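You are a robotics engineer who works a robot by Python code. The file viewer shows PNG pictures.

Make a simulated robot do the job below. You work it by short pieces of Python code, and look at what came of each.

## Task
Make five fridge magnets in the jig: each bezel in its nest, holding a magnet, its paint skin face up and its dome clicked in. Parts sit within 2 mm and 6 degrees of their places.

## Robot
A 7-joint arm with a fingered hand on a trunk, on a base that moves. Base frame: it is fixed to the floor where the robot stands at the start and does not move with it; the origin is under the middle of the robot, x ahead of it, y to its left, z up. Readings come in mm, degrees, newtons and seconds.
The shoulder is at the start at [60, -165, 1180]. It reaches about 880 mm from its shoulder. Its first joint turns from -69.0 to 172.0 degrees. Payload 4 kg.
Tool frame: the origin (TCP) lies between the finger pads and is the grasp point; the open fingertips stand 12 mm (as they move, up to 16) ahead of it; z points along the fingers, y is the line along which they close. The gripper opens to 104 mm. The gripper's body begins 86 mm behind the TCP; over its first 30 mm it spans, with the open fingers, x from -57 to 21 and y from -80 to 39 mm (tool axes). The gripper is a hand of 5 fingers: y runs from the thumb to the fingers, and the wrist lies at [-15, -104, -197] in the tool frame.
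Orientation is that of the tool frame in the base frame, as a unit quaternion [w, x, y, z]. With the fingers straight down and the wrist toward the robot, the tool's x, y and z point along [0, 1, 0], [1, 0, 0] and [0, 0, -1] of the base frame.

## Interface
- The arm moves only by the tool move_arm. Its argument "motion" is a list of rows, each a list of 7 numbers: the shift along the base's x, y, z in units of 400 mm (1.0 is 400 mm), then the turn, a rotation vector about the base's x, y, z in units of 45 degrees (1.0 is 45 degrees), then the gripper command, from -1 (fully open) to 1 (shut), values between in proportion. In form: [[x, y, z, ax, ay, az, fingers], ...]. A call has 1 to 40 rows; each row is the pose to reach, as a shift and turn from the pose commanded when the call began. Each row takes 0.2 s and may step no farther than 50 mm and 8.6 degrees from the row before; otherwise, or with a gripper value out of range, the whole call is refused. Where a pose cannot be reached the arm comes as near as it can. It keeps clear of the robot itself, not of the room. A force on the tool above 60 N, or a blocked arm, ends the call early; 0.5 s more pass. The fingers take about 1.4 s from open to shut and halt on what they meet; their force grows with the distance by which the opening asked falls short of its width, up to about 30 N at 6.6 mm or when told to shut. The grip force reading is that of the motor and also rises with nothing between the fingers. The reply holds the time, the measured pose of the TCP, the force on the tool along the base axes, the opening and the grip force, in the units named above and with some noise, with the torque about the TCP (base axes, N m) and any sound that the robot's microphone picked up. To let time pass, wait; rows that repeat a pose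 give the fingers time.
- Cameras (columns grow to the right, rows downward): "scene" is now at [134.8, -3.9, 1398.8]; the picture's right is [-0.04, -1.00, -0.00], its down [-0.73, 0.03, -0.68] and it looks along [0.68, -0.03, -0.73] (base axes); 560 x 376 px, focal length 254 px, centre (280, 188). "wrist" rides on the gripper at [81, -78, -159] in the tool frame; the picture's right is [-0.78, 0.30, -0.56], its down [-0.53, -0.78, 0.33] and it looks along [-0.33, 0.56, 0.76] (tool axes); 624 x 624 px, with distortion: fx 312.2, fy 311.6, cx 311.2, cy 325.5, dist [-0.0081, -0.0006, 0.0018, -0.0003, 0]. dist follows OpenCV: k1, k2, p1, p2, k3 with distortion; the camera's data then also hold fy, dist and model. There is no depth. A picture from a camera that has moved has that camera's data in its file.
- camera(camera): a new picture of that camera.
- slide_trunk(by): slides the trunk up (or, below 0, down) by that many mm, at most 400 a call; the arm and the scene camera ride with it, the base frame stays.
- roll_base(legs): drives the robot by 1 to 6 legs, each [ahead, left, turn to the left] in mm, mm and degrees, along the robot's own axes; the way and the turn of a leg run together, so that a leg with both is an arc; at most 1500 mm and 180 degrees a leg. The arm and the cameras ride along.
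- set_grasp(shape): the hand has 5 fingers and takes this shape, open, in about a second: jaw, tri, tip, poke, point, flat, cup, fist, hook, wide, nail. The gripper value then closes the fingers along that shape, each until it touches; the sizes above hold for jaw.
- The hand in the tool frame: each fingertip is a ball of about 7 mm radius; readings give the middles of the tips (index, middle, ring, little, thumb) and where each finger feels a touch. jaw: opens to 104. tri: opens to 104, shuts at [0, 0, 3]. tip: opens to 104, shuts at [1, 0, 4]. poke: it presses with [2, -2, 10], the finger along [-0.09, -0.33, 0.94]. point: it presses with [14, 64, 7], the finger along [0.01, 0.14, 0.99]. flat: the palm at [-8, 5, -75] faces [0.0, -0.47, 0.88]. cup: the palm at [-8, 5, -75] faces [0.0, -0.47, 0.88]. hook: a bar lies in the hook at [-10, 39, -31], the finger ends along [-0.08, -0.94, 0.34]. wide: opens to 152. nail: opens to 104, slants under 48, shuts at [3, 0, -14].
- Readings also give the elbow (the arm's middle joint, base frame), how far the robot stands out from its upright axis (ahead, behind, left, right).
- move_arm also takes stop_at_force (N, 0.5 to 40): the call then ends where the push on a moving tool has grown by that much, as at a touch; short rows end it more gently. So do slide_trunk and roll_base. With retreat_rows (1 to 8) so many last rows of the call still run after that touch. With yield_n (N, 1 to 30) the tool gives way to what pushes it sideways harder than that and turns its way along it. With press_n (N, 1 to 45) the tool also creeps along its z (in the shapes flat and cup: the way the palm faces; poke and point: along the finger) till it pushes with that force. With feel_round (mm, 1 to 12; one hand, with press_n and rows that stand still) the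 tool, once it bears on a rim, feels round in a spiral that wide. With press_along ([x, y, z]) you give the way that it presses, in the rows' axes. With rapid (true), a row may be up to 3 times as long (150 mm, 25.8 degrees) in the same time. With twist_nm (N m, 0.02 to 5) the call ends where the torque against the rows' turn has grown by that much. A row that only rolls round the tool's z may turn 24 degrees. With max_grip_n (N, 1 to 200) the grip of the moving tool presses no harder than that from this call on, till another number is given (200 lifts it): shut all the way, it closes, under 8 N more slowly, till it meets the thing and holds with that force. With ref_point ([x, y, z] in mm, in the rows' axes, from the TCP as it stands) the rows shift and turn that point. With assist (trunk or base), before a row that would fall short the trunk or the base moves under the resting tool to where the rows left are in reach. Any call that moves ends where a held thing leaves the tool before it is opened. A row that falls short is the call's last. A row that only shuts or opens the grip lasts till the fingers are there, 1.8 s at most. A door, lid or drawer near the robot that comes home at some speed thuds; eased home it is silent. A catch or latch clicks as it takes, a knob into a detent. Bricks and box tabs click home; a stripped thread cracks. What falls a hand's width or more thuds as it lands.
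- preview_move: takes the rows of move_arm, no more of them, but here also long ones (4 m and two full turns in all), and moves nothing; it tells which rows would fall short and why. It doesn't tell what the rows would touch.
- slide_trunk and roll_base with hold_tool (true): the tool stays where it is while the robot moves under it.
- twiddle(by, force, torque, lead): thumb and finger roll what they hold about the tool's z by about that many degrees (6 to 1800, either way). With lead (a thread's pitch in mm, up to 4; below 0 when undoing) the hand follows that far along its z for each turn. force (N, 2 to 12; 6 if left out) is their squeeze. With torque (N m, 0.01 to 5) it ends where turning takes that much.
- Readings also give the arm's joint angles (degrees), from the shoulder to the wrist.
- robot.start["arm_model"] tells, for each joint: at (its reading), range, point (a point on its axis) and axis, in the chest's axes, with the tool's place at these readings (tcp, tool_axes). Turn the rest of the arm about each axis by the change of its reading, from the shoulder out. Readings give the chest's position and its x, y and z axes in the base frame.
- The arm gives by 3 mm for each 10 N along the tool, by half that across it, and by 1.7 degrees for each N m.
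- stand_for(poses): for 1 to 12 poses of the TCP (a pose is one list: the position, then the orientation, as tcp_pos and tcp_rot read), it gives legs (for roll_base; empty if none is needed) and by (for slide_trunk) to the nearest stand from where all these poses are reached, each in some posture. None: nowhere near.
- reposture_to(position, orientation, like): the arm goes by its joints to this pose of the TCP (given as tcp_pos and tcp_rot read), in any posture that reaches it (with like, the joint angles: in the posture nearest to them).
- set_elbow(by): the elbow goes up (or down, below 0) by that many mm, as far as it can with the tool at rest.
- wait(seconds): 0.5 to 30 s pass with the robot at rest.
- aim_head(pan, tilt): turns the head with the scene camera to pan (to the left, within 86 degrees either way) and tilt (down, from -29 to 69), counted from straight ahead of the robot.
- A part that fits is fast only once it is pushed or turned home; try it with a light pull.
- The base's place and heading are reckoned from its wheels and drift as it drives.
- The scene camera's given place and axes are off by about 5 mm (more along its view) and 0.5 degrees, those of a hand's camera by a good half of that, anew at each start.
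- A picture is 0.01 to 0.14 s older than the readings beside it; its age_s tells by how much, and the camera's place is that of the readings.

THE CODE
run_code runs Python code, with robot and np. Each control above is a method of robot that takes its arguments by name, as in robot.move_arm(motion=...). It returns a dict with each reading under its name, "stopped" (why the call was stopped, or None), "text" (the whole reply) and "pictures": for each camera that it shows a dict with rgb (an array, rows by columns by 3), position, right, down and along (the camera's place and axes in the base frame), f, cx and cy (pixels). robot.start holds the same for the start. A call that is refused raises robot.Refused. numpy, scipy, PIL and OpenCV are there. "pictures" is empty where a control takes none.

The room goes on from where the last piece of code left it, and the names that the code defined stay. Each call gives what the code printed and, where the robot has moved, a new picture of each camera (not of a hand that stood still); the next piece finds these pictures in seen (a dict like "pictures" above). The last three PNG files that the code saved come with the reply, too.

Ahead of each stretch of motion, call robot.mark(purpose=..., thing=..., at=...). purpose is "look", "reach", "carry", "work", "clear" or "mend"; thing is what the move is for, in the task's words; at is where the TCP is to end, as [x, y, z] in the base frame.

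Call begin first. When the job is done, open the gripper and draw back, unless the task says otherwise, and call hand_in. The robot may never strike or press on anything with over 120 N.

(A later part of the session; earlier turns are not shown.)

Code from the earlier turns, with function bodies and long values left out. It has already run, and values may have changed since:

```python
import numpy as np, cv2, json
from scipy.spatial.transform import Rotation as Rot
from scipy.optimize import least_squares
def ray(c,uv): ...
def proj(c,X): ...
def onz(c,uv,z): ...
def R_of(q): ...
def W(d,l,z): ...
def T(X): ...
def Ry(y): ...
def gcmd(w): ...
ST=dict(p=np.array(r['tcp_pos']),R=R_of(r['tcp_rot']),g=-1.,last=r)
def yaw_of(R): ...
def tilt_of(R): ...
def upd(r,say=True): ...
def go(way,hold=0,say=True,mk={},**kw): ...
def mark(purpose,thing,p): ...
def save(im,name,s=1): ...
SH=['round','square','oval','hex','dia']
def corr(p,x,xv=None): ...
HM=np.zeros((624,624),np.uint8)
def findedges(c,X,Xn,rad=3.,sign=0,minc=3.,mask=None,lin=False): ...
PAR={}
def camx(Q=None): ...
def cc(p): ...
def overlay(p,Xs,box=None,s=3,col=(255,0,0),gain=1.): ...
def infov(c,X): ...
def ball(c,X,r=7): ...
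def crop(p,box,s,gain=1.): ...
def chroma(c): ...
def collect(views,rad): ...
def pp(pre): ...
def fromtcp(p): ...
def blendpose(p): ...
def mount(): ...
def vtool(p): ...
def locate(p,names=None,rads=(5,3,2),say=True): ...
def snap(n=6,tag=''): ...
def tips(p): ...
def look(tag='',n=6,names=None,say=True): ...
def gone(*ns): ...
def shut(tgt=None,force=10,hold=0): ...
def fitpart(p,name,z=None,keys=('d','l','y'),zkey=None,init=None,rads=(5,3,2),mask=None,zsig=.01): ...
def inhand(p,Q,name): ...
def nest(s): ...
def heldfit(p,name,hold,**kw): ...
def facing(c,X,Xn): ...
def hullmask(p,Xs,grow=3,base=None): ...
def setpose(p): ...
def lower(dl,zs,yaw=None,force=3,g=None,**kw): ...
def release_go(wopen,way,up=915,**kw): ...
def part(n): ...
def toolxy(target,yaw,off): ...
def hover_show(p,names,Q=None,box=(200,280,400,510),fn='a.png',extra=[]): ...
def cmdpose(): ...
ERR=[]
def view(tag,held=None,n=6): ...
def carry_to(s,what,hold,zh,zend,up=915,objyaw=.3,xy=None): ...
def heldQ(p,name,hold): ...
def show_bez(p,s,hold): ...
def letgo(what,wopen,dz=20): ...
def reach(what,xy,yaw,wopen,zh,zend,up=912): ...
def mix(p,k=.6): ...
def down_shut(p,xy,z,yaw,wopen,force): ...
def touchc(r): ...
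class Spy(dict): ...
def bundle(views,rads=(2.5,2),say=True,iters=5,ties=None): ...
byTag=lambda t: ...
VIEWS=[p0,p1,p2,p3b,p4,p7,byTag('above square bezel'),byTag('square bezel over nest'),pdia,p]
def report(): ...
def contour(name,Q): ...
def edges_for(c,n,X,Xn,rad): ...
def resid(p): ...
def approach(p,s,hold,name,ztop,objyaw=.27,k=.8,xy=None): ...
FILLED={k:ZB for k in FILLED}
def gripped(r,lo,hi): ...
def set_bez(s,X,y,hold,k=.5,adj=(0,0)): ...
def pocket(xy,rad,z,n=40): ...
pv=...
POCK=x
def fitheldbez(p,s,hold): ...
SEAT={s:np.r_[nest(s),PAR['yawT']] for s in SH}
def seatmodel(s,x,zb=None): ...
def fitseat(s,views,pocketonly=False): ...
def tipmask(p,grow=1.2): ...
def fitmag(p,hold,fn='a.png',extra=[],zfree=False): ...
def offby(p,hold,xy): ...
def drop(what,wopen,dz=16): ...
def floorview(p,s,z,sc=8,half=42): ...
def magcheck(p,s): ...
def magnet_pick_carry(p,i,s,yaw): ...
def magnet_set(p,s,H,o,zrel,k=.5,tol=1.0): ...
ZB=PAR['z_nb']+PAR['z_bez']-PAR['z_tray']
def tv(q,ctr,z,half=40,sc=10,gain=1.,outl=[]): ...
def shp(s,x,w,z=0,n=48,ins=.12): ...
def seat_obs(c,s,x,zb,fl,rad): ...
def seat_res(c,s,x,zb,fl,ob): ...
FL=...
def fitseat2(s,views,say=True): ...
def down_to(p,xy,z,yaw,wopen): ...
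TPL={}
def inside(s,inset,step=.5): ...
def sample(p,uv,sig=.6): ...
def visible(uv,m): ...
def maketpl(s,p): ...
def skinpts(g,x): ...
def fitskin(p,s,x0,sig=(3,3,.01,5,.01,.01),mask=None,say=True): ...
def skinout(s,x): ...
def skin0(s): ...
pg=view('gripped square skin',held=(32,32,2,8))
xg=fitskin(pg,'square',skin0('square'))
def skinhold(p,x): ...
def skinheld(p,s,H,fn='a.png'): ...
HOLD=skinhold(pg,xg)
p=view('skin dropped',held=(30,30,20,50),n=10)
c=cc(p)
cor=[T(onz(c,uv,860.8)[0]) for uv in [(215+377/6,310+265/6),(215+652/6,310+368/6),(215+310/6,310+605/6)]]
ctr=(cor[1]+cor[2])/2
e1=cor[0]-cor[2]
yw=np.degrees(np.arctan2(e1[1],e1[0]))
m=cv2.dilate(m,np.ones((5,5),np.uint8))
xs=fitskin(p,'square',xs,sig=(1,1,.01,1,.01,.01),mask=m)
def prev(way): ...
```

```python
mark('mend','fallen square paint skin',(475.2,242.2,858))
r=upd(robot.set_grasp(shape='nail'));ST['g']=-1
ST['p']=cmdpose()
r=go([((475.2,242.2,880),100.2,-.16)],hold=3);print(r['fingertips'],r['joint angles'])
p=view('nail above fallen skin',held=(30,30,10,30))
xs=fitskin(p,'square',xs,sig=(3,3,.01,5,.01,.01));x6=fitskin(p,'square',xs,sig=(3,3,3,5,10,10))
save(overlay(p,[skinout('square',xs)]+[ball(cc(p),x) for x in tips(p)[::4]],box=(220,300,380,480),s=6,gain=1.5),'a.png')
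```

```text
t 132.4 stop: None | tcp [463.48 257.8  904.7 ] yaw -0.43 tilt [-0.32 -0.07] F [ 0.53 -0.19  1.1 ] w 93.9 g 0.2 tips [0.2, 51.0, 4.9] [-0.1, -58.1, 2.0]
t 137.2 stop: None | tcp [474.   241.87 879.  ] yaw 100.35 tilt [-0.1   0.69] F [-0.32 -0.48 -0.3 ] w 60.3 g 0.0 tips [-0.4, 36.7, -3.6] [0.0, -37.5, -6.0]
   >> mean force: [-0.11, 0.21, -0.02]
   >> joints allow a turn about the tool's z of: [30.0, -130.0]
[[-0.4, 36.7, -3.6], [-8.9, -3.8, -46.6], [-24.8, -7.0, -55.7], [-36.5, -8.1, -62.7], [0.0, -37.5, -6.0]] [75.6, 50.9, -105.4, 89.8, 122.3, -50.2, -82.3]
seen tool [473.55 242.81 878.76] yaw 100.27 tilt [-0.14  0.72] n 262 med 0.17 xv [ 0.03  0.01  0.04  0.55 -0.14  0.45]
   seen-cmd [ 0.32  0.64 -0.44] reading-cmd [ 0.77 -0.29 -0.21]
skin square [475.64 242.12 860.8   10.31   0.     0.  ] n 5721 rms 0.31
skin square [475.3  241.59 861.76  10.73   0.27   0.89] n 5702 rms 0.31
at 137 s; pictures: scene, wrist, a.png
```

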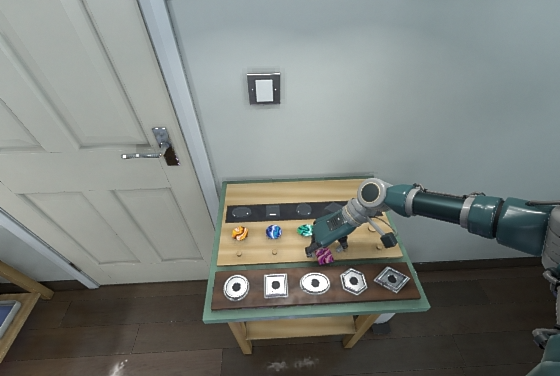

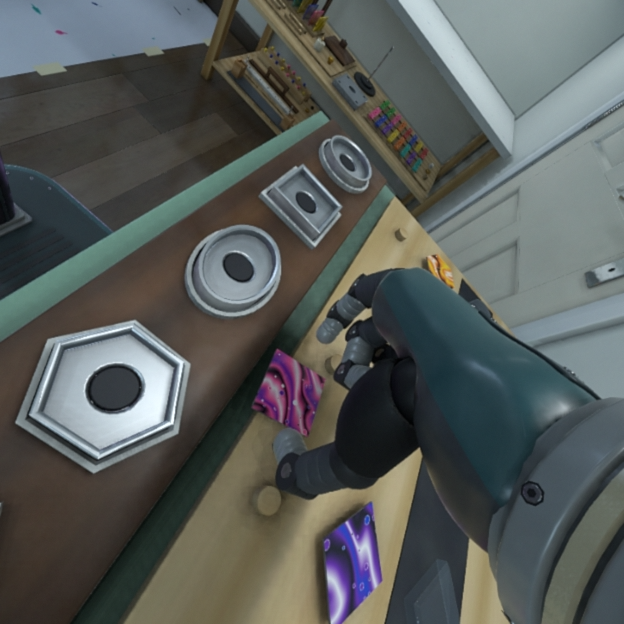

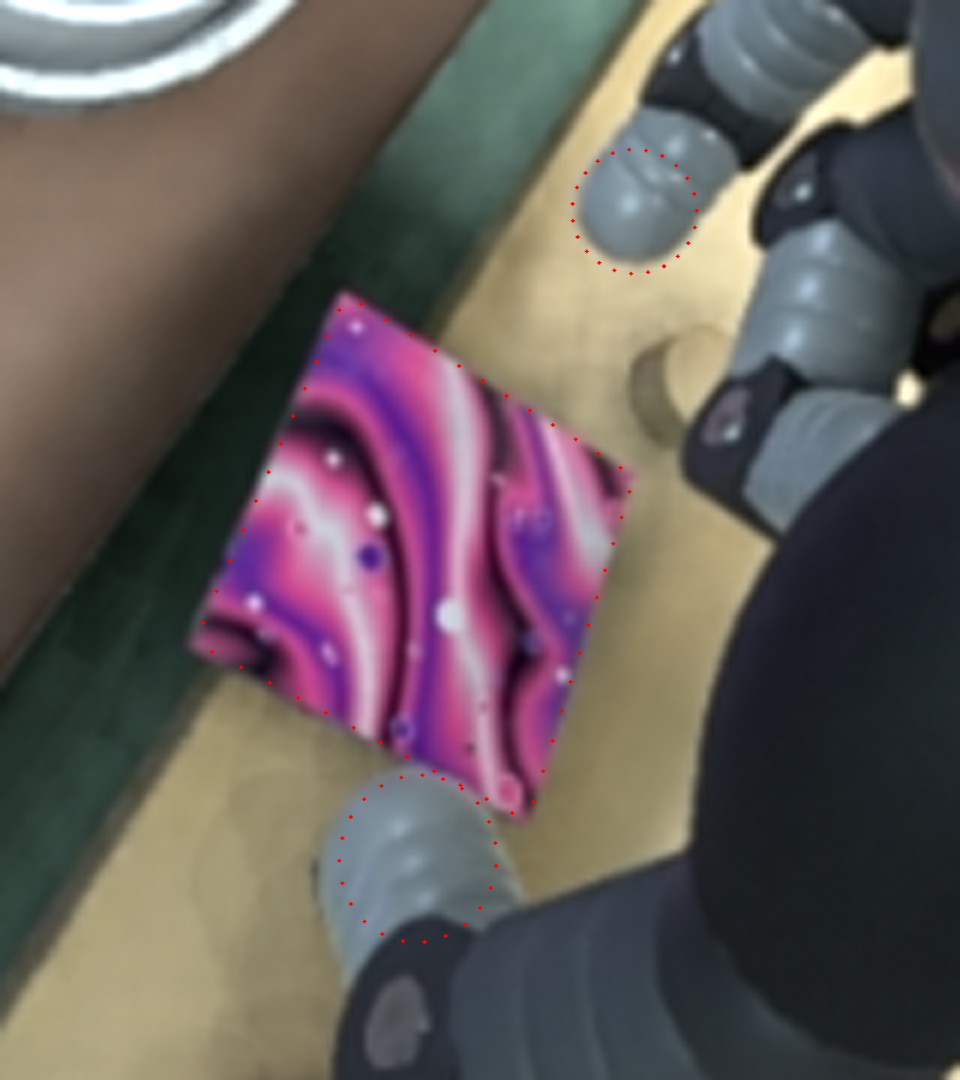

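```python
VIEWS.append(p)
xs=np.array([475.5,241.9,861.,10.5,0,0])
mix(p)
r=go([((475.5,241.9,868),100.5,gcmd(49))],mk=dict(minrows=3),hold=3);print(r['fingertips'])
p=view('nail near fallen skin',held=(30,30,0,20))
xs=fitskin(p,'square',xs,sig=(3,3,.01,5,.01,.01))
save(overlay(p,[skinout('square',xs)]+[ball(cc(p),x) for x in tips(p)[::4]],box=(220,300,380,480),s=6,gain=1.5),'a.png')
```

```text
t 138.9 stop: None | tcp [476.04 241.06 867.3 ] yaw 100.35 tilt [ 0.4  -0.11] F [ 0.35 -0.5  -0.1 ] w 51.3 g 4.7 tips [0.6, 29.3, -11.8] [0.3, -31.1, -11.0]
   >> mean force: [0.07, -0.1, 0.0]
   >> joints allow a turn about the tool's z of: [30.0, -130.0]
[[0.6, 29.3, -11.8], [-8.8, -3.7, -48.6], [-24.3, -7.5, -57.0], [-35.5, -8.4, -62.5], [0.3, -31.1, -11.0]]
seen tool [475.85 241.88 867.76] yaw 100.27 tilt [ 0.18 -0.2 ] n 322 med 0.15 xv [ 0.04 -0.06  0.09  0.46 -0.42  0.36]
   seen-cmd [ 0.31  0.5  -0.34] reading-cmd [ 0.5  -0.32 -0.8 ]
skin square [475.62 242.06 861.    10.37   0.    -0.  ] n 5931 rms 0.37
at 139 s; pictures: scene, wrist, a.png
```

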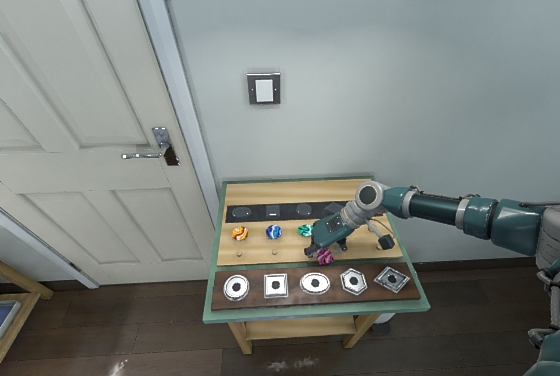

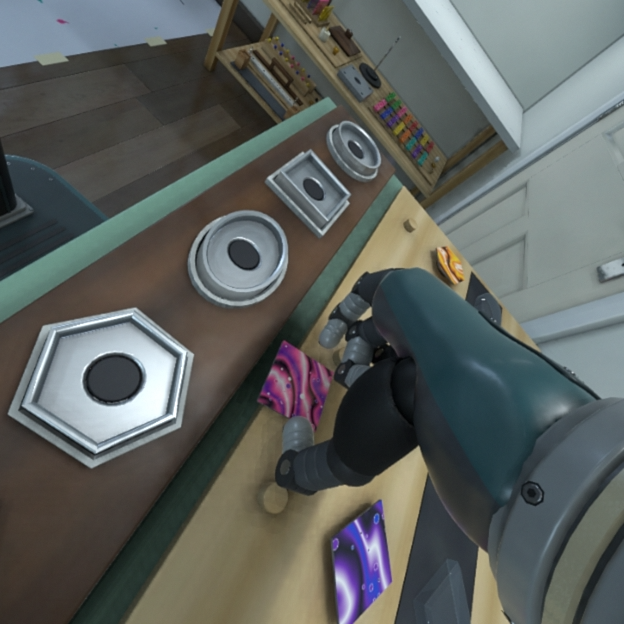

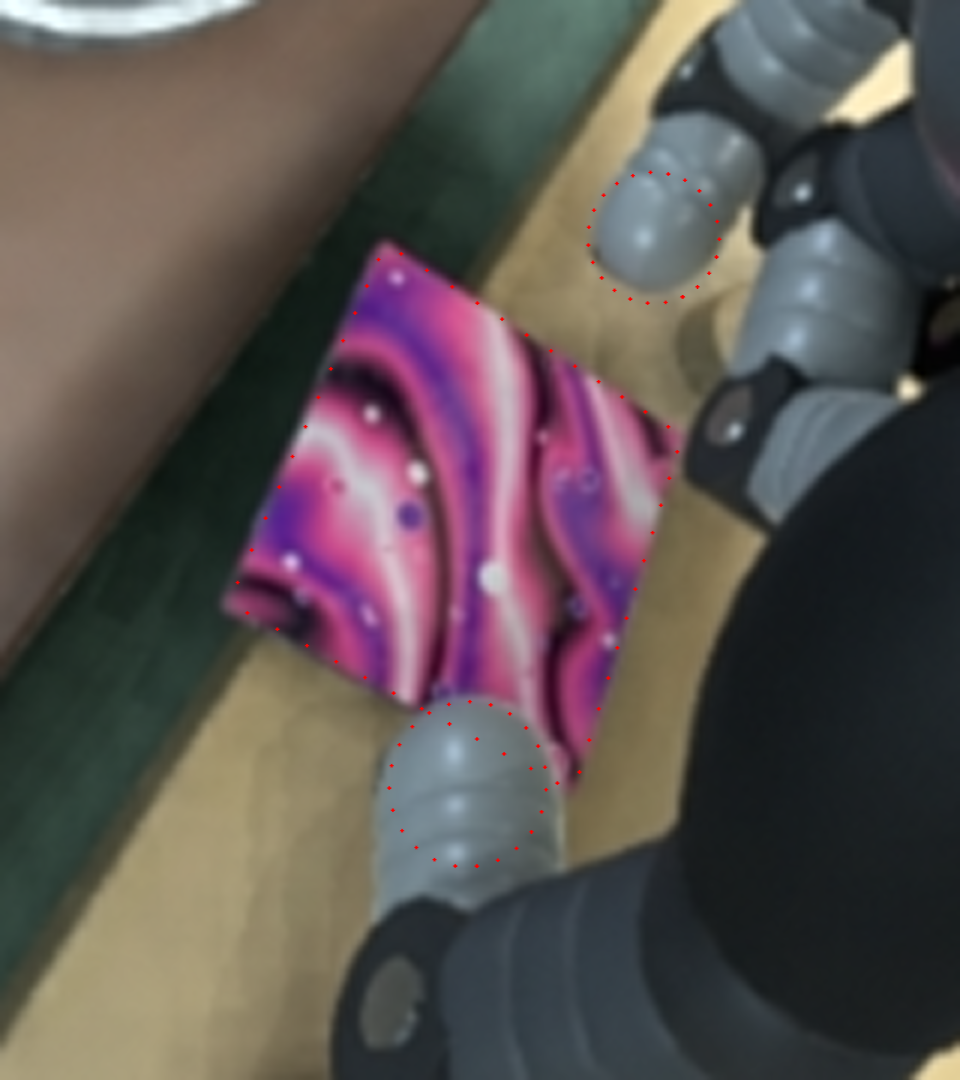

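```python
def onplane_tool(p,uv,xv):
    c=cc(p);t,Rm=vtool(p);o=Rm.T@(c['position']-t);d=Rm.T@ray(c,uv)[0];return o+d*(xv-o[0])/d[0]
for xv in(8,10): print('thumb cap',onplane_tool(p,(285,466.7),xv),'index cap',onplane_tool(p,(220+688/6,300+68/6),xv-1.5))
t,Rm=vtool(p)
for n in('mag3','mag2'): print(n,Rm.T@(W(*part(n),867.2)-t))
for xv in(8,10): print('tip shape: thumb cap',onplane_tool(pg,(200+437/5,280+770/5),xv),'index cap',onplane_tool(pg,(200+603/5,280+240/5),xv-1.5))
save(crop(p,(250,400,350,530),8,2.2),'a.png')
```

```text
thumb cap [  8.   -52.94 -25.37] index cap [  6.5   45.32 -18.79]
thumb cap [ 10.   -53.64 -29.13] index cap [  8.5   41.97 -22.64]
mag3 [ -6.65 -63.17   0.83]
mag2 [-24.02  35.32   0.47]
tip shape: thumb cap [  8.   -37.03 -16.61] index cap [ 6.5  36.15 -7.58]
tip shape: thumb cap [ 10.   -38.17 -20.61] index cap [  8.5   33.05 -11.75]
at 139 s; pictures: a.png
```

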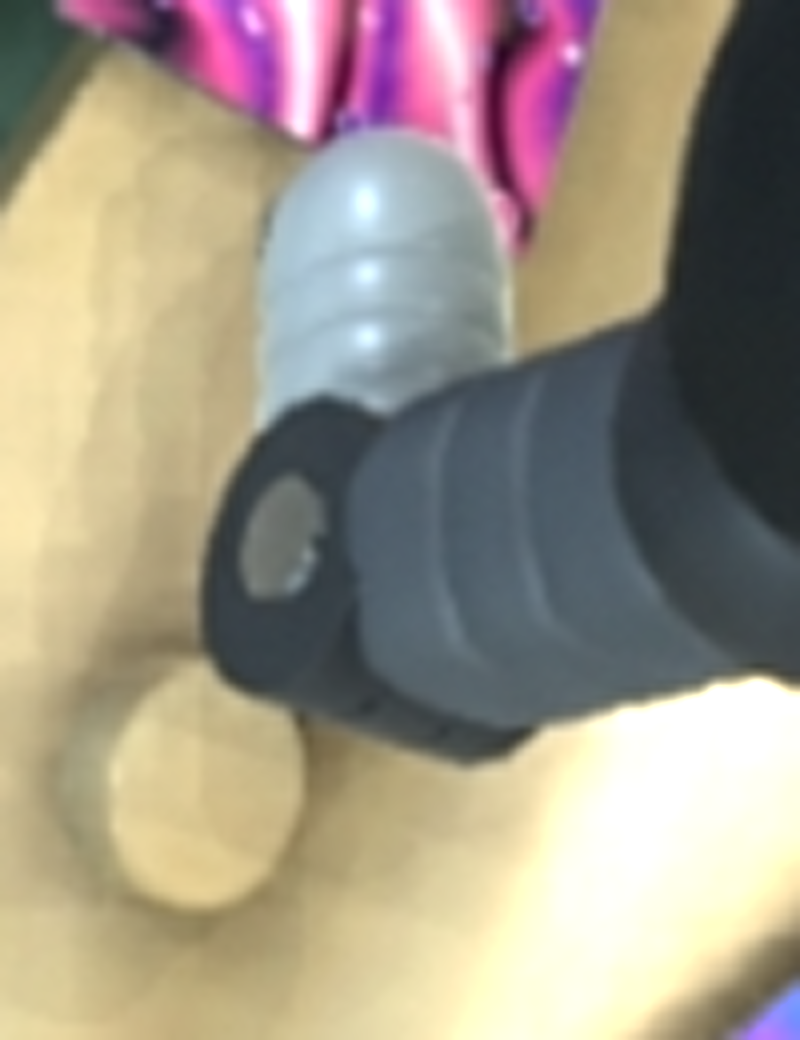

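```python
here=T(ST['p'])
r=lower(here[:2]+[0,1.0],[864.5,861.5,859.5],force=None)
rows=[[0.,0,0,0,0,0,ST['g']]]*8
r=upd(robot.move_arm(motion=rows,press_n=3));print(r['fingertips'])
p=view('nails on tray',held=(30,30,-10,10))
xs=fitskin(p,'square',xs,sig=(3,3,.01,5,.01,.01))
t,Rm=vtool(p);print('skin in tool',Rm.T@(W(*xs[:3])-t))
save(overlay(p,[skinout('square',xs)]+[ball(cc(p),x) for x in tips(p)[::4]],box=(220,300,380,480),s=6,gain=1.5),'a.png')
```

```text
t 139.8 stop: None | tcp [475.15 243.18 859.4 ] yaw 100.35 tilt [ 0.4  -0.11] F [0.59 0.17 0.6 ] w 49.7 g 0.0 tips [1.0, 32.3, -12.7] [0.7, -32.2, -14.0]
   >> joints allow a turn about the tool's z of: [30.0, -130.0]
t 141.6 stop: None | tcp [476.42 242.13 853.  ] yaw 100.35 tilt [ 0.36 -0.  ] F [-0.43  0.9   2.9 ] w 49.0 g 0.1 tips [1.0, 32.3, -12.7] [0.7, -32.2, -14.0]
   >> mean force: [-0.2, 0.25, 1.17]
   >> touch: [[3.8, 29.4, -4.8], -, -, -, [-3.2, -27.3, -5.2]]
   >> joints allow a turn about the tool's z of: [30.0, -130.0]
[[1.0, 32.3, -12.7], [-9.0, -3.6, -46.9], [-25.0, -7.2, -55.3], [-37.4, -8.4, -60.8], [0.7, -32.2, -14.0]]
seen tool [476.26 243.21 853.43] yaw 100.28 tilt [ 0.19 -0.08] n 301 med 0.16 xv [ 0.07 -0.03  0.14  1.5   0.01  0.17]
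   seen-cmd [0.56 1.1  1.08] reading-cmd [0.72 0.01 0.65]
skin square [475.57 242.01 861.    10.6    0.    -0.  ] n 4700 rms 0.45
skin in tool [ 0.87 -1.07 -7.57]
at 142 s; pictures: scene, wrist, a.png
```

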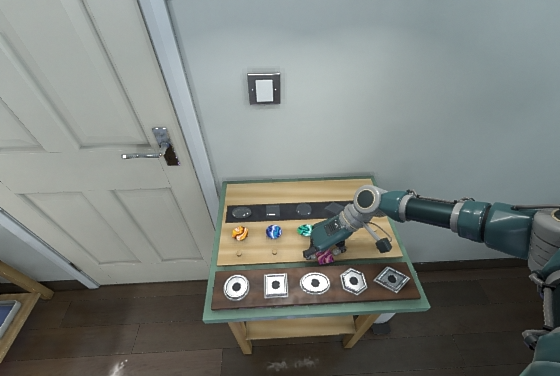

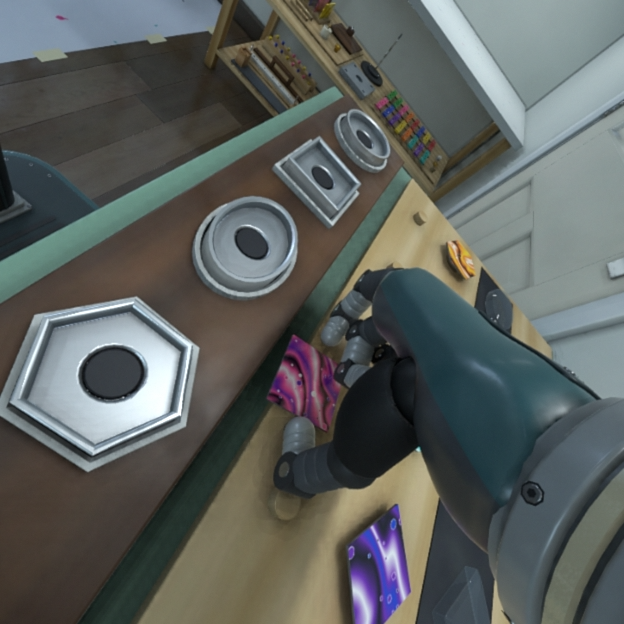

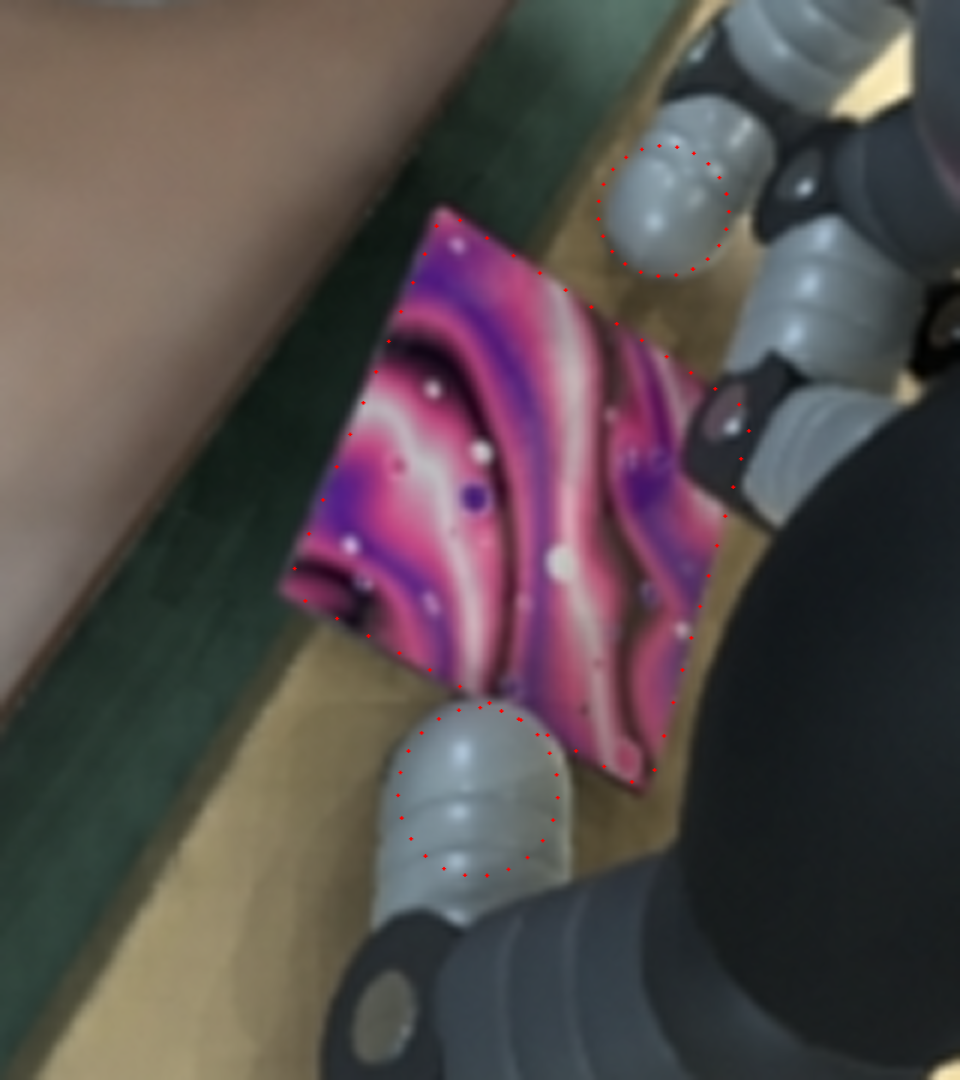

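```python
r=upd(robot.move_arm(motion=[[0.,0,0,0,0,0,1.]]*2,press_n=3,max_grip_n=5));ST['g']=1.;print(r['fingertips'])
p=view('nails shut',held=(30,30,-12,10))
x6=fitskin(p,'square',xs,sig=(3,3,3,5,10,10))
t,Rm=vtool(p);print('skin in tool',Rm.T@(W(*x6[:3])-t))
save(overlay(p,[skinout('square',x6)]+[ball(cc(p),x) for x in tips(p)[::4]],box=(220,300,380,480),s=6,gain=1.5),'a.png')
```

```text
t 142.5 stop: None | tcp [476.46 241.81 852.6 ] yaw 100.35 tilt [ 0.36 -0.  ] F [-0.62  0.15  1.9 ] w 36.8 g 4.5 tips [0.5, 25.3, -13.3] [1.1, -28.1, -14.6]
   >> mean force: [0.24, 0.93, 2.57]
   >> touch: [[0.1, 21.1, -6.8], -, -, -, [-2.3, -22.0, -7.7]]
   >> joints allow a turn about the tool's z of: [30.0, -130.0]
[[0.5, 25.3, -13.3], [-9.0, -3.6, -46.9], [-25.0, -7.2, -55.3], [-36.2, -8.2, -61.5], [1.1, -28.1, -14.6]]
seen tool [476.29 243.03 853.15] yaw 100.25 tilt [ 0.18 -0.09] n 307 med 0.15 xv [ 0.05 -0.02  0.15  1.63 -0.16  0.15]
   seen-cmd [0.71 0.85 1.2 ] reading-cmd [ 0.87 -0.37  0.65]
skin square [475.39 242.57 860.94  10.91   0.62   0.39] n 4612 rms 0.54
skin in tool [ 0.95 -0.31 -7.8 ]
at 143 s; pictures: scene, wrist, a.png
```

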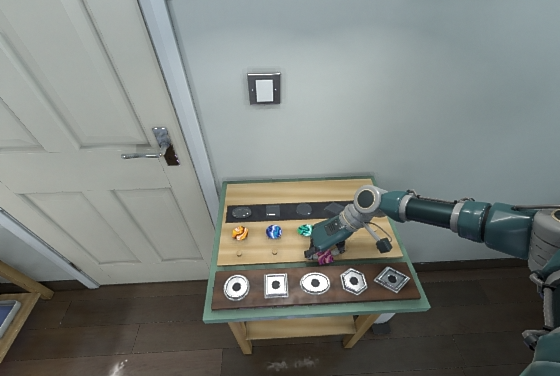

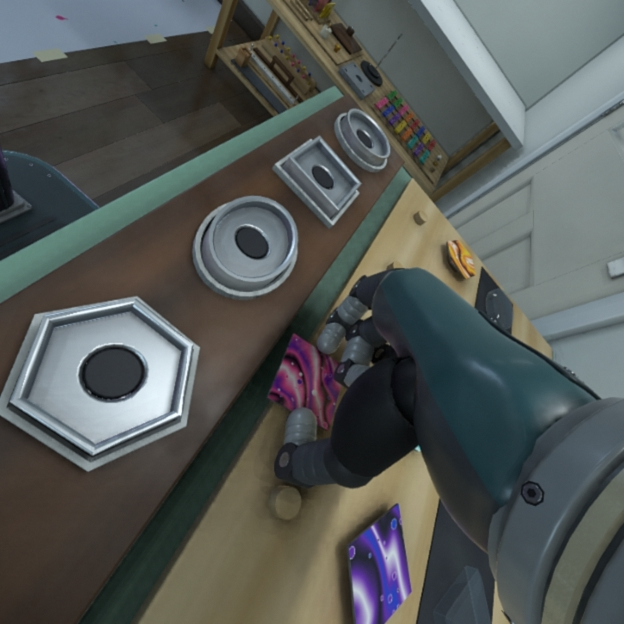

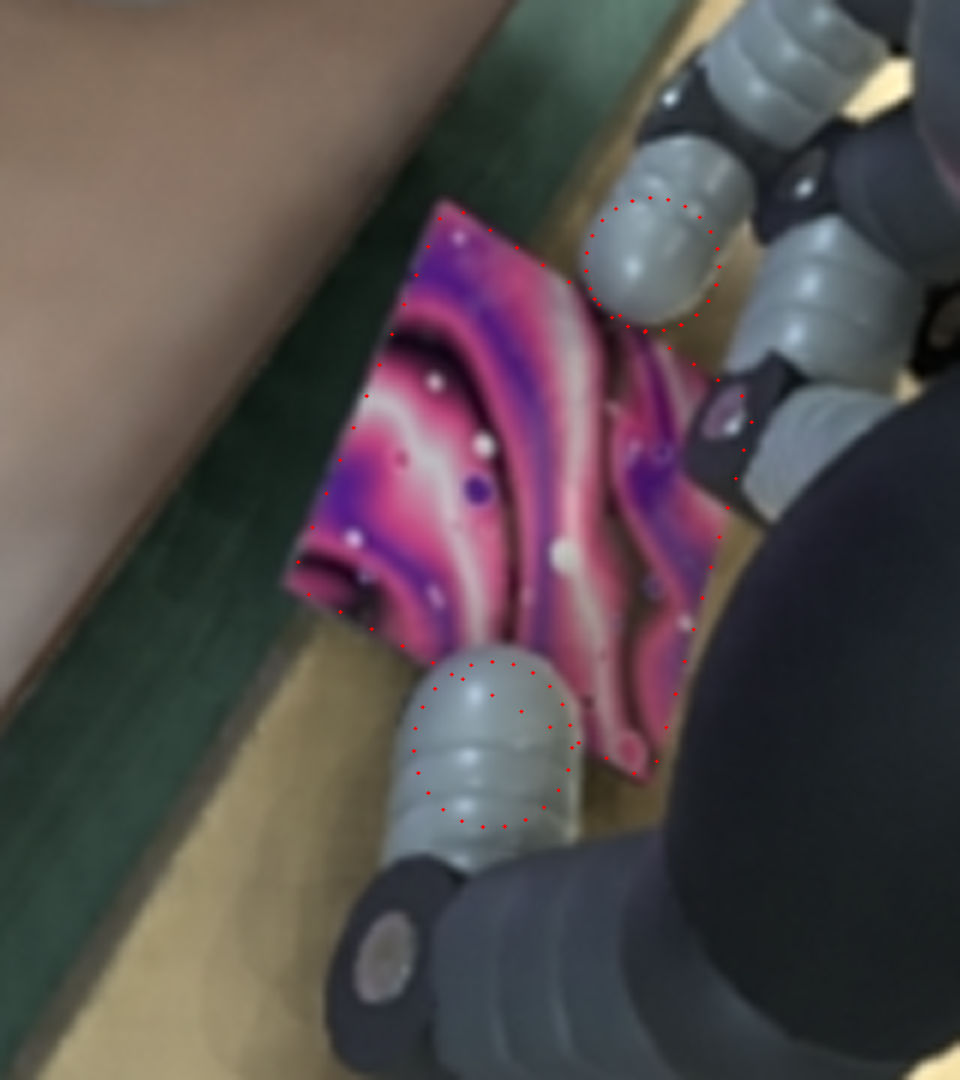

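```python
HOLD=skinhold(p,x6);print(HOLD)
n=toolxy(SEAT['square'][:2],SEAT['square'][2]-HOLD[1],HOLD[0]);mark('carry','square paint skin',(n[0],n[1],875))
r=upd(robot.move_arm(motion=[[0.,0,z/400,0,0,0,1.] for z in(4,12,20,28,32)]))
p=view('skin lifted',held=(30,30,-12,0))
def skinheld(p,s,H,fn='a.png',zs=.4):
    t,Rm=vtool(p);x0=np.r_[T(t+Rm@H[0]),H[1]+yaw_of(Rot.from_matrix(Rm)),0,0]
    x=fitskin(p,s,x0,sig=(3,3,zs,5,10,10),mask=tipmask(p,1.5)|HM);e=np.r_[x[:2]-SEAT[s][:2],x[3]-SEAT[s][2]]
    print('   moved in hand',x-x0,'| off',e)
    save(overlay(p,[skinout(s,x),shp(s,SEAT[s],3.5,ZB-.3)[0]],box=(215,310,375,480),s=6,gain=1.4),fn);return x,e
x,e=skinheld(p,'square',HOLD,zs=2)
```

```text
(array([ 0.95, -0.31, -7.8 ]), np.float64(-89.33638897794579))
t 144.0 stop: None | tcp [475.48 241.79 884.4 ] yaw 100.35 tilt [ 0.4  -0.11] F [-0.11 -0.71  0.3 ] w 36.8 g 4.8 tips [2.0, 25.3, -14.3] [1.0, -26.9, -15.2]
   >> touch: [[-2.9, 21.1, -7.9], -, -, -, [-1.9, -21.6, -7.1]]
   >> joints allow a turn about the tool's z of: [30.0, -130.0]
seen tool [476.54 243.05 883.8 ] yaw 100.26 tilt [ 0.24 -0.19] n 293 med 0.16 xv [ 0.05 -0.03  0.12  0.98  0.49  1.26]
   seen-cmd [ 1.16  1.07 -0.35] reading-cmd [ 0.1  -0.19  0.25]
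skin square [475.34 243.02 891.53  12.71   1.43   1.87] n 3997 rms 0.43
   moved in hand [-0.29  0.42 -0.06  1.79  1.43  1.87] | off [  79.76 -137.73   12.94]
at 144 s; pictures: scene, wrist, a.png
```

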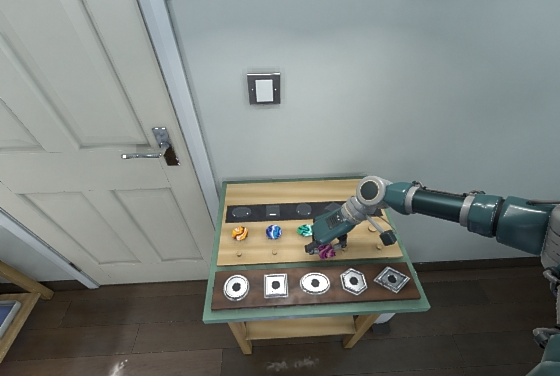

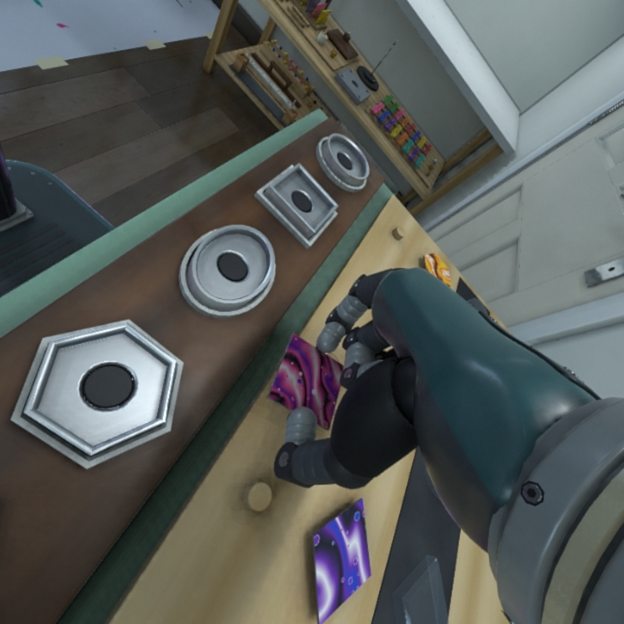

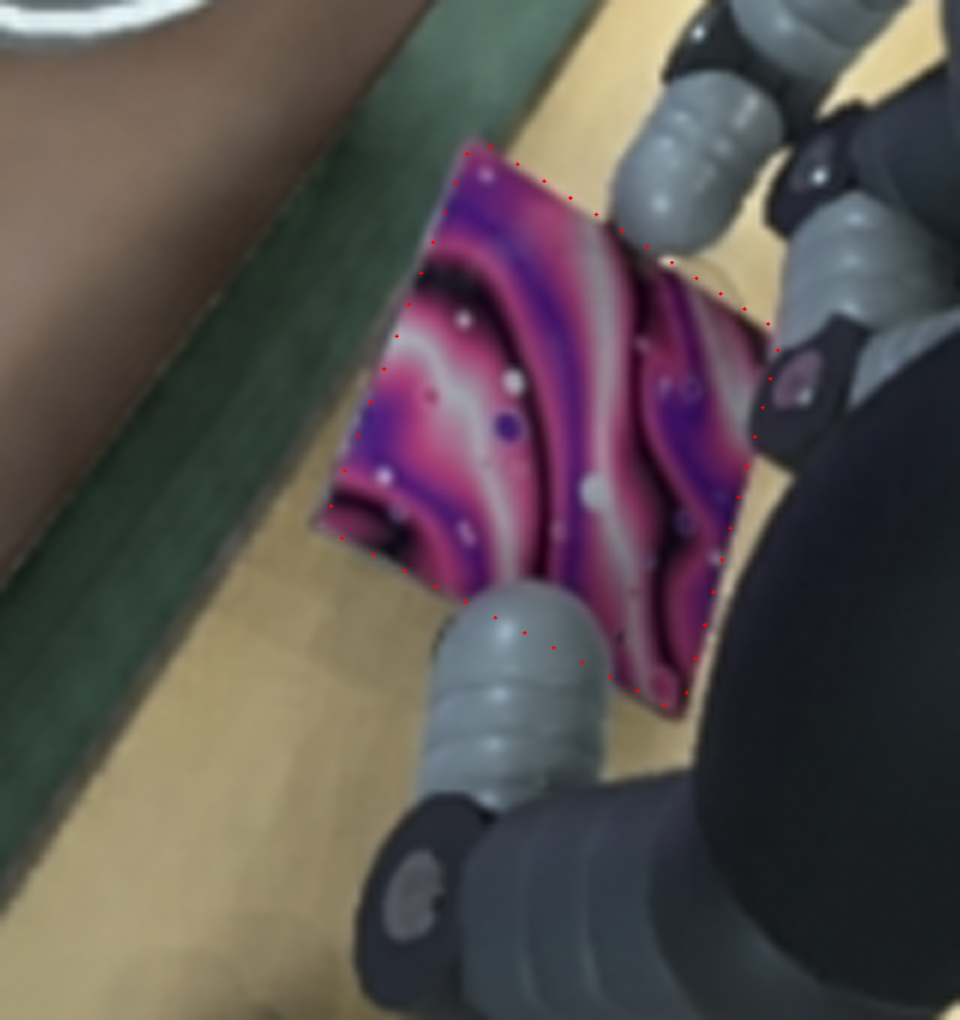

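```python
def fitskin(p,s,x0,sig=(3,3,.01,5,.01,.01),mask=None,say=True):
    g,V=TPL[s];c=cc(p);x0=np.array(x0,float);x=x0.copy();m=HM if mask is None else mask
    for sg in(2.,.7):
        ok=visible(proj(c,skinpts(g,x)),m);v=V[sg][ok];u=g[ok]/25
        B=np.c_[np.ones(len(u)),u,u**2,u[:,0]*u[:,1],u**3,u[:,0]**2*u[:,1],u[:,0]*u[:,1]**2]
        Qs=[np.linalg.qr(np.c_[B*v[:,k:k+1],B[:,:3]])[0] for k in range(3)]
        def res(x,raw=False):
            w=sample(p,proj(c,skinpts(g[ok],x)),sg);e=np.concatenate([w[:,k]-Qs[k]@(Qs[k].T@w[:,k]) for k in range(3)])/w.std(0).mean()
            if raw: return e
            e=e/.2;return np.r_[np.sign(e)*np.sqrt(np.log1p(e*e))*.15,(x-x0)/np.array(sig)]
        x=least_squares(res,x,x_scale=np.minimum(sig,1.),jac=lambda x:np.array([(res(x+np.eye(6)[j]*.05)-res(x-np.eye(6)[j]*.05))/.1 for j in range(6)]).T,max_nfev=20).x
    if say: print('skin',s,x,'n',ok.sum(),'rms %.2f'%res(x,True).std())
    return x
x,e=skinheld(p,'square',HOLD,zs=2)
HOLD=skinhold(p,x);print(HOLD)
def carry_gently(s,what,hold,ztop,up,step=25):
    """ztop, up: heights of the held part's top face"""
    yaw=SEAT[s][2]-hold[1];n=toolxy(SEAT[s][:2],yaw,hold[0]);ST['p']=cmdpose();here=T(ST['p']);dz=hold[0][2]
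    mark('carry',what,(n[0],n[1],ZB+3+dz));v=n-here[:2];v/=np.linalg.norm(v)
    way=[((n[0]-v[0]*8,n[1]-v[1]*8,up+dz),yaw,1),((n[0],n[1],ztop+dz),yaw,1)]
    if here[2]<up+dz-4: way=[((here[0],here[1],up+dz),None,1)]+way
    return go(way,hold=1,mk=dict(step=step,astep=5))
r=carry_gently('square','square paint skin',HOLD,886,892)
p=view('square skin over bezel',held=(26,26,-12,-4));x,e=skinheld(p,'square',HOLD)
```

```text
skin square [475.38 242.83 891.66  10.9   -0.68  -0.84] n 4009 rms 0.12
   moved in hand [-0.25  0.22  0.07 -0.02 -0.68 -0.84] | off [  79.79 -137.92   11.13]
(array([ 1.15, -0.04, -7.87]), np.float64(-89.35659998349463))
t 146.0 stop: None | tcp [398.76 381.62 877.7 ] yaw 89.28 tilt [-0.25  0.06] F [0.68 0.21 0.8 ] w 36.8 g 4.9 tips [1.4, 24.6, -13.0] [1.0, -26.9, -15.2]
   >> touch: [[-3.7, 20.9, -8.1], -, -, -, [-1.8, -21.6, -6.7]]
   >> joints allow a turn about the tool's z of: [0.0, -170.0]
seen tool [398.32 381.38 877.61] yaw 89.25 tilt [-0.28  0.06] n 35 med 0.09 xv [-0.02  0.04  0.01  0.34  0.1   0.2 ]
   seen-cmd [ 2.07  0.24 -0.69] reading-cmd [ 2.51  0.47 -0.6 ]
skin square [397.21 381.29 885.53  -0.09  -0.44  -0.37] n 3977 rms 0.12
   moved in hand [ 0.01 -0.05  0.05  0.02 -0.44 -0.37] | off [1.62 0.55 0.14]
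at 146 s; pictures: scene, wrist, a.png
```

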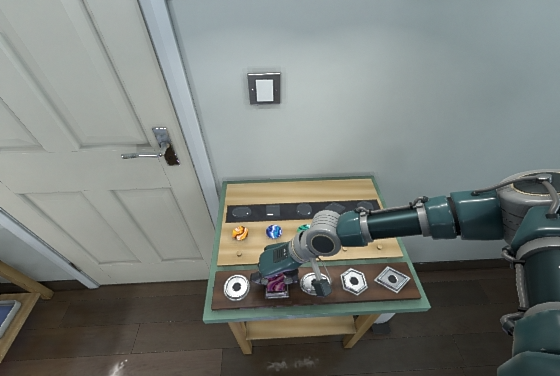

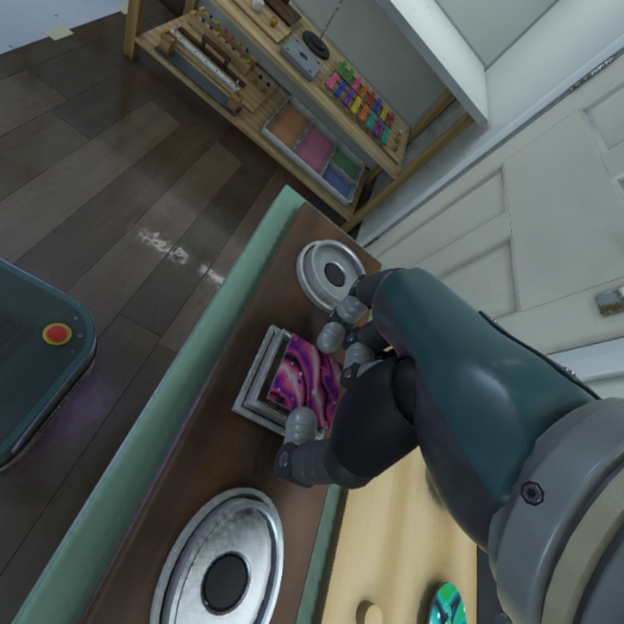

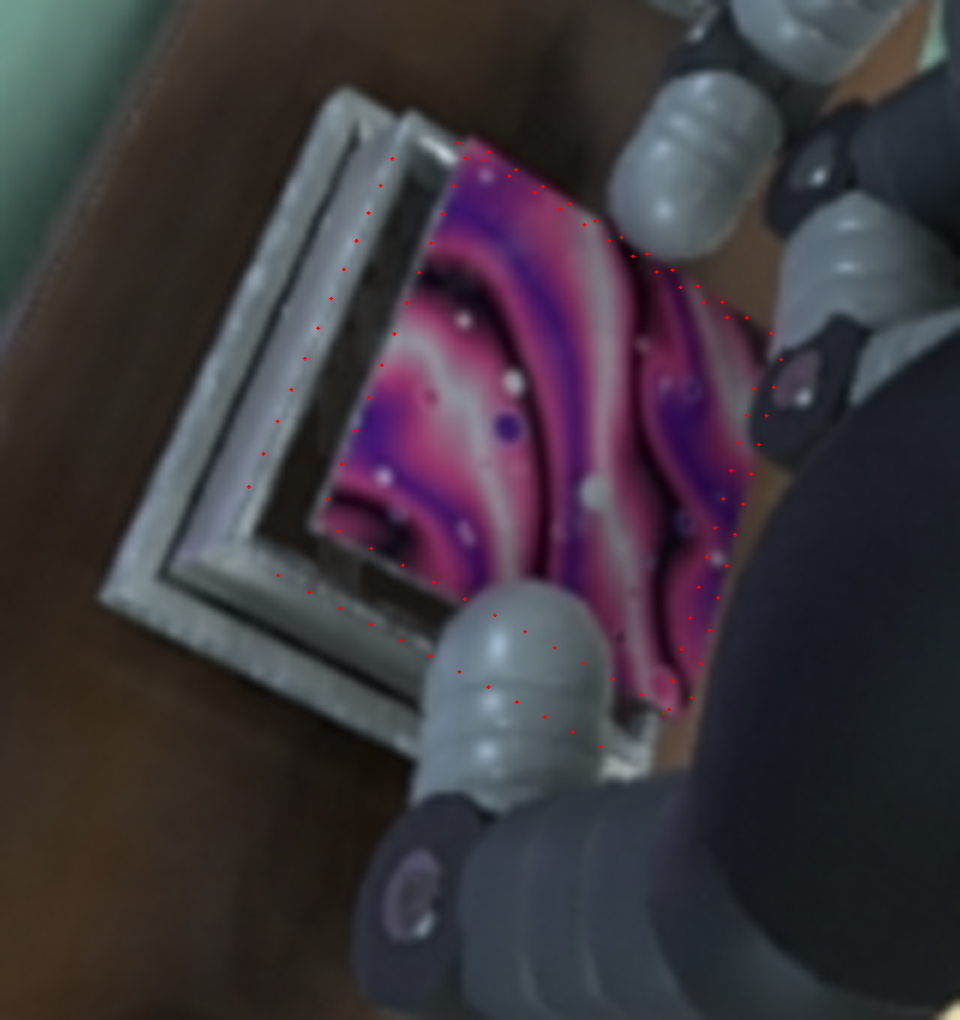

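```python
IN=np.array([.5,1.2])
for rad in(2,1.5):
    ob=[]
    for q,s in pv:
        c=dict(cc(q),mask=HM);x_=np.r_[part('bez_'+s),PAR['yawT']];X,Xn=shp(s,x_,IN[0],PAR['z_bez']-IN[1],60,.1)
        idx,e_,nn,st=findedges(c,X,Xn,rad,1,minc=5);f_=facing(c,X[idx],Xn[idx]);ok=(f_>.1)&(f_<.6);ob.append((c,s,x_,idx[ok],e_[ok],nn[ok]))
    f=lambda v:np.concatenate([((proj(c,shp(s,x_,v[0],PAR['z_bez']-v[1],60,.1)[0][i])-e_)*nn).sum(1) for c,s,x_,i,e_,nn in ob if len(i)])
    IN=least_squares(f,IN,loss='cauchy',f_scale=.3).x;print('inner edge',IN,np.median(abs(f(IN))),len(f(IN)))
STATE={s:'magnet' for s in SH}
def seatfeat(s):
    x=SEAT[s];out=[]
    if STATE[s] in('magnet','skin'): out.append((*shp(s,x,IN[0],ZB-IN[1],60,.1),1,(.1,.6)))
    if STATE[s]=='magnet': out+=[(*shp(s,x,FL[0],ZB-FL[1],60,.1),-1,(-1,-.05)),(*pocket(x[:2],POCK[0],ZB-POCK[1]),1,(-.05,1))]
    return out
def locate2(p,rads=(3,2,1.5),say=True):
    for rad in rads:
        obs=collect([p],rad);Xs=[contour(n,PAR)[0][idx] for _,n,idx,_,_ in obs];Es=[o[3] for o in obs];Ns=[o[4] for o in obs];n1=sum(len(x) for x in Xs)
        c=dict(cc(p),mask=p['mask2'])
        for s in SH:
            for X,Xn,sg,(lo,hi) in seatfeat(s):
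                if not infov(c,X).any(): continue
                idx,e,nn,st=findedges(c,X,Xn,min(rad,2),sg,minc=5);f=facing(c,X[idx],Xn[idx]);ok=(f>lo)&(f<hi)&infov(c,X[idx])
                Xs.append(X[idx[ok]]);Es.append(e[ok]);Ns.append(nn[ok])
        X=np.vstack(Xs);E=np.vstack(Es);N=np.vstack(Ns)
        def res(x):
            e=((proj(corr(p,camx(),x),X)-E)*N).sum(1)/.3
            return np.r_[np.sign(e)*np.sqrt(np.log1p(e*e))*.6,x/p['vs']]
        p['xv']=least_squares(res,p['xv']).x
    e=((proj(cc(p),X)-E)*N).sum(1);t,Rm=vtool(p);R_=Rot.from_matrix(Rm);p['used']=X
    if say: print('seen tool',T(t),'yaw %.2f'%yaw_of(R_),'tilt',tilt_of(R_),'n',n1,len(e)-n1,'med %.2f'%np.median(abs(e)),'xv',p['xv'])
def heldhull(p,s,H,depth):
    t,Rm=vtool(p);X=T(t+Rm@H[0]);x=np.r_[X[:2],H[1]+yaw_of(Rot.from_matrix(Rm))]
    return [shp(s,x,1.,X[2]+dz,48,0)[0] for dz in depth]
def masks(p,held=None):
    m=HM|tipmask(p,1.5)
    if held is not None: m=hullmask(p,heldhull(p,*held),1,m)
    p['mask2']=m
    for s,z in FILLED.items():
        X=shp(s,SEAT[s],3.5,z,48,0)[0];m=hullmask(p,[X,X*[1,1,0]+[0,0,869]],1,m)
    p['mask']=m
def view2(tag,held=None,n=6):
    p=snap(n,tag);masks(p,held);locate2(p,rads=(4,2));masks(p,held);locate2(p,rads=(1.5,),say=False);setpose(p)
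    c=T(cmdpose());p['cmd']=c;s=T(ST['p']);ERR.append((tag,c,s,T(ST['last']['tcp_pos']),ST['last']['joint angles']));print('   seen-cmd',s-c);return p
masks(p,('square',HOLD,(0,-2)));locate2(p);setpose(p);x,e=skinheld(p,'square',HOLD)
save(overlay(p,[p['used']],box=(130,220,430,624),s=3.4,gain=1.6),'b.png')
```

```text
inner edge [ 1.63 -0.2 ] 0.17880528019704323 181
inner edge [ 1.64 -0.18] 0.17223820286424155 190
seen tool [398.35 381.3  877.6 ] yaw 89.24 tilt [-0.28  0.08] n 42 102 med 0.16 xv [-0.01  0.05  0.03  0.3   0.2   0.17]
skin square [397.24 381.21 885.52  -0.1   -0.42  -0.37] n 3977 rms 0.12
   moved in hand [ 0.01 -0.05  0.05  0.02 -0.42 -0.37] | off [1.66 0.47 0.13]
at 146 s; pictures: a.png, b.png
```

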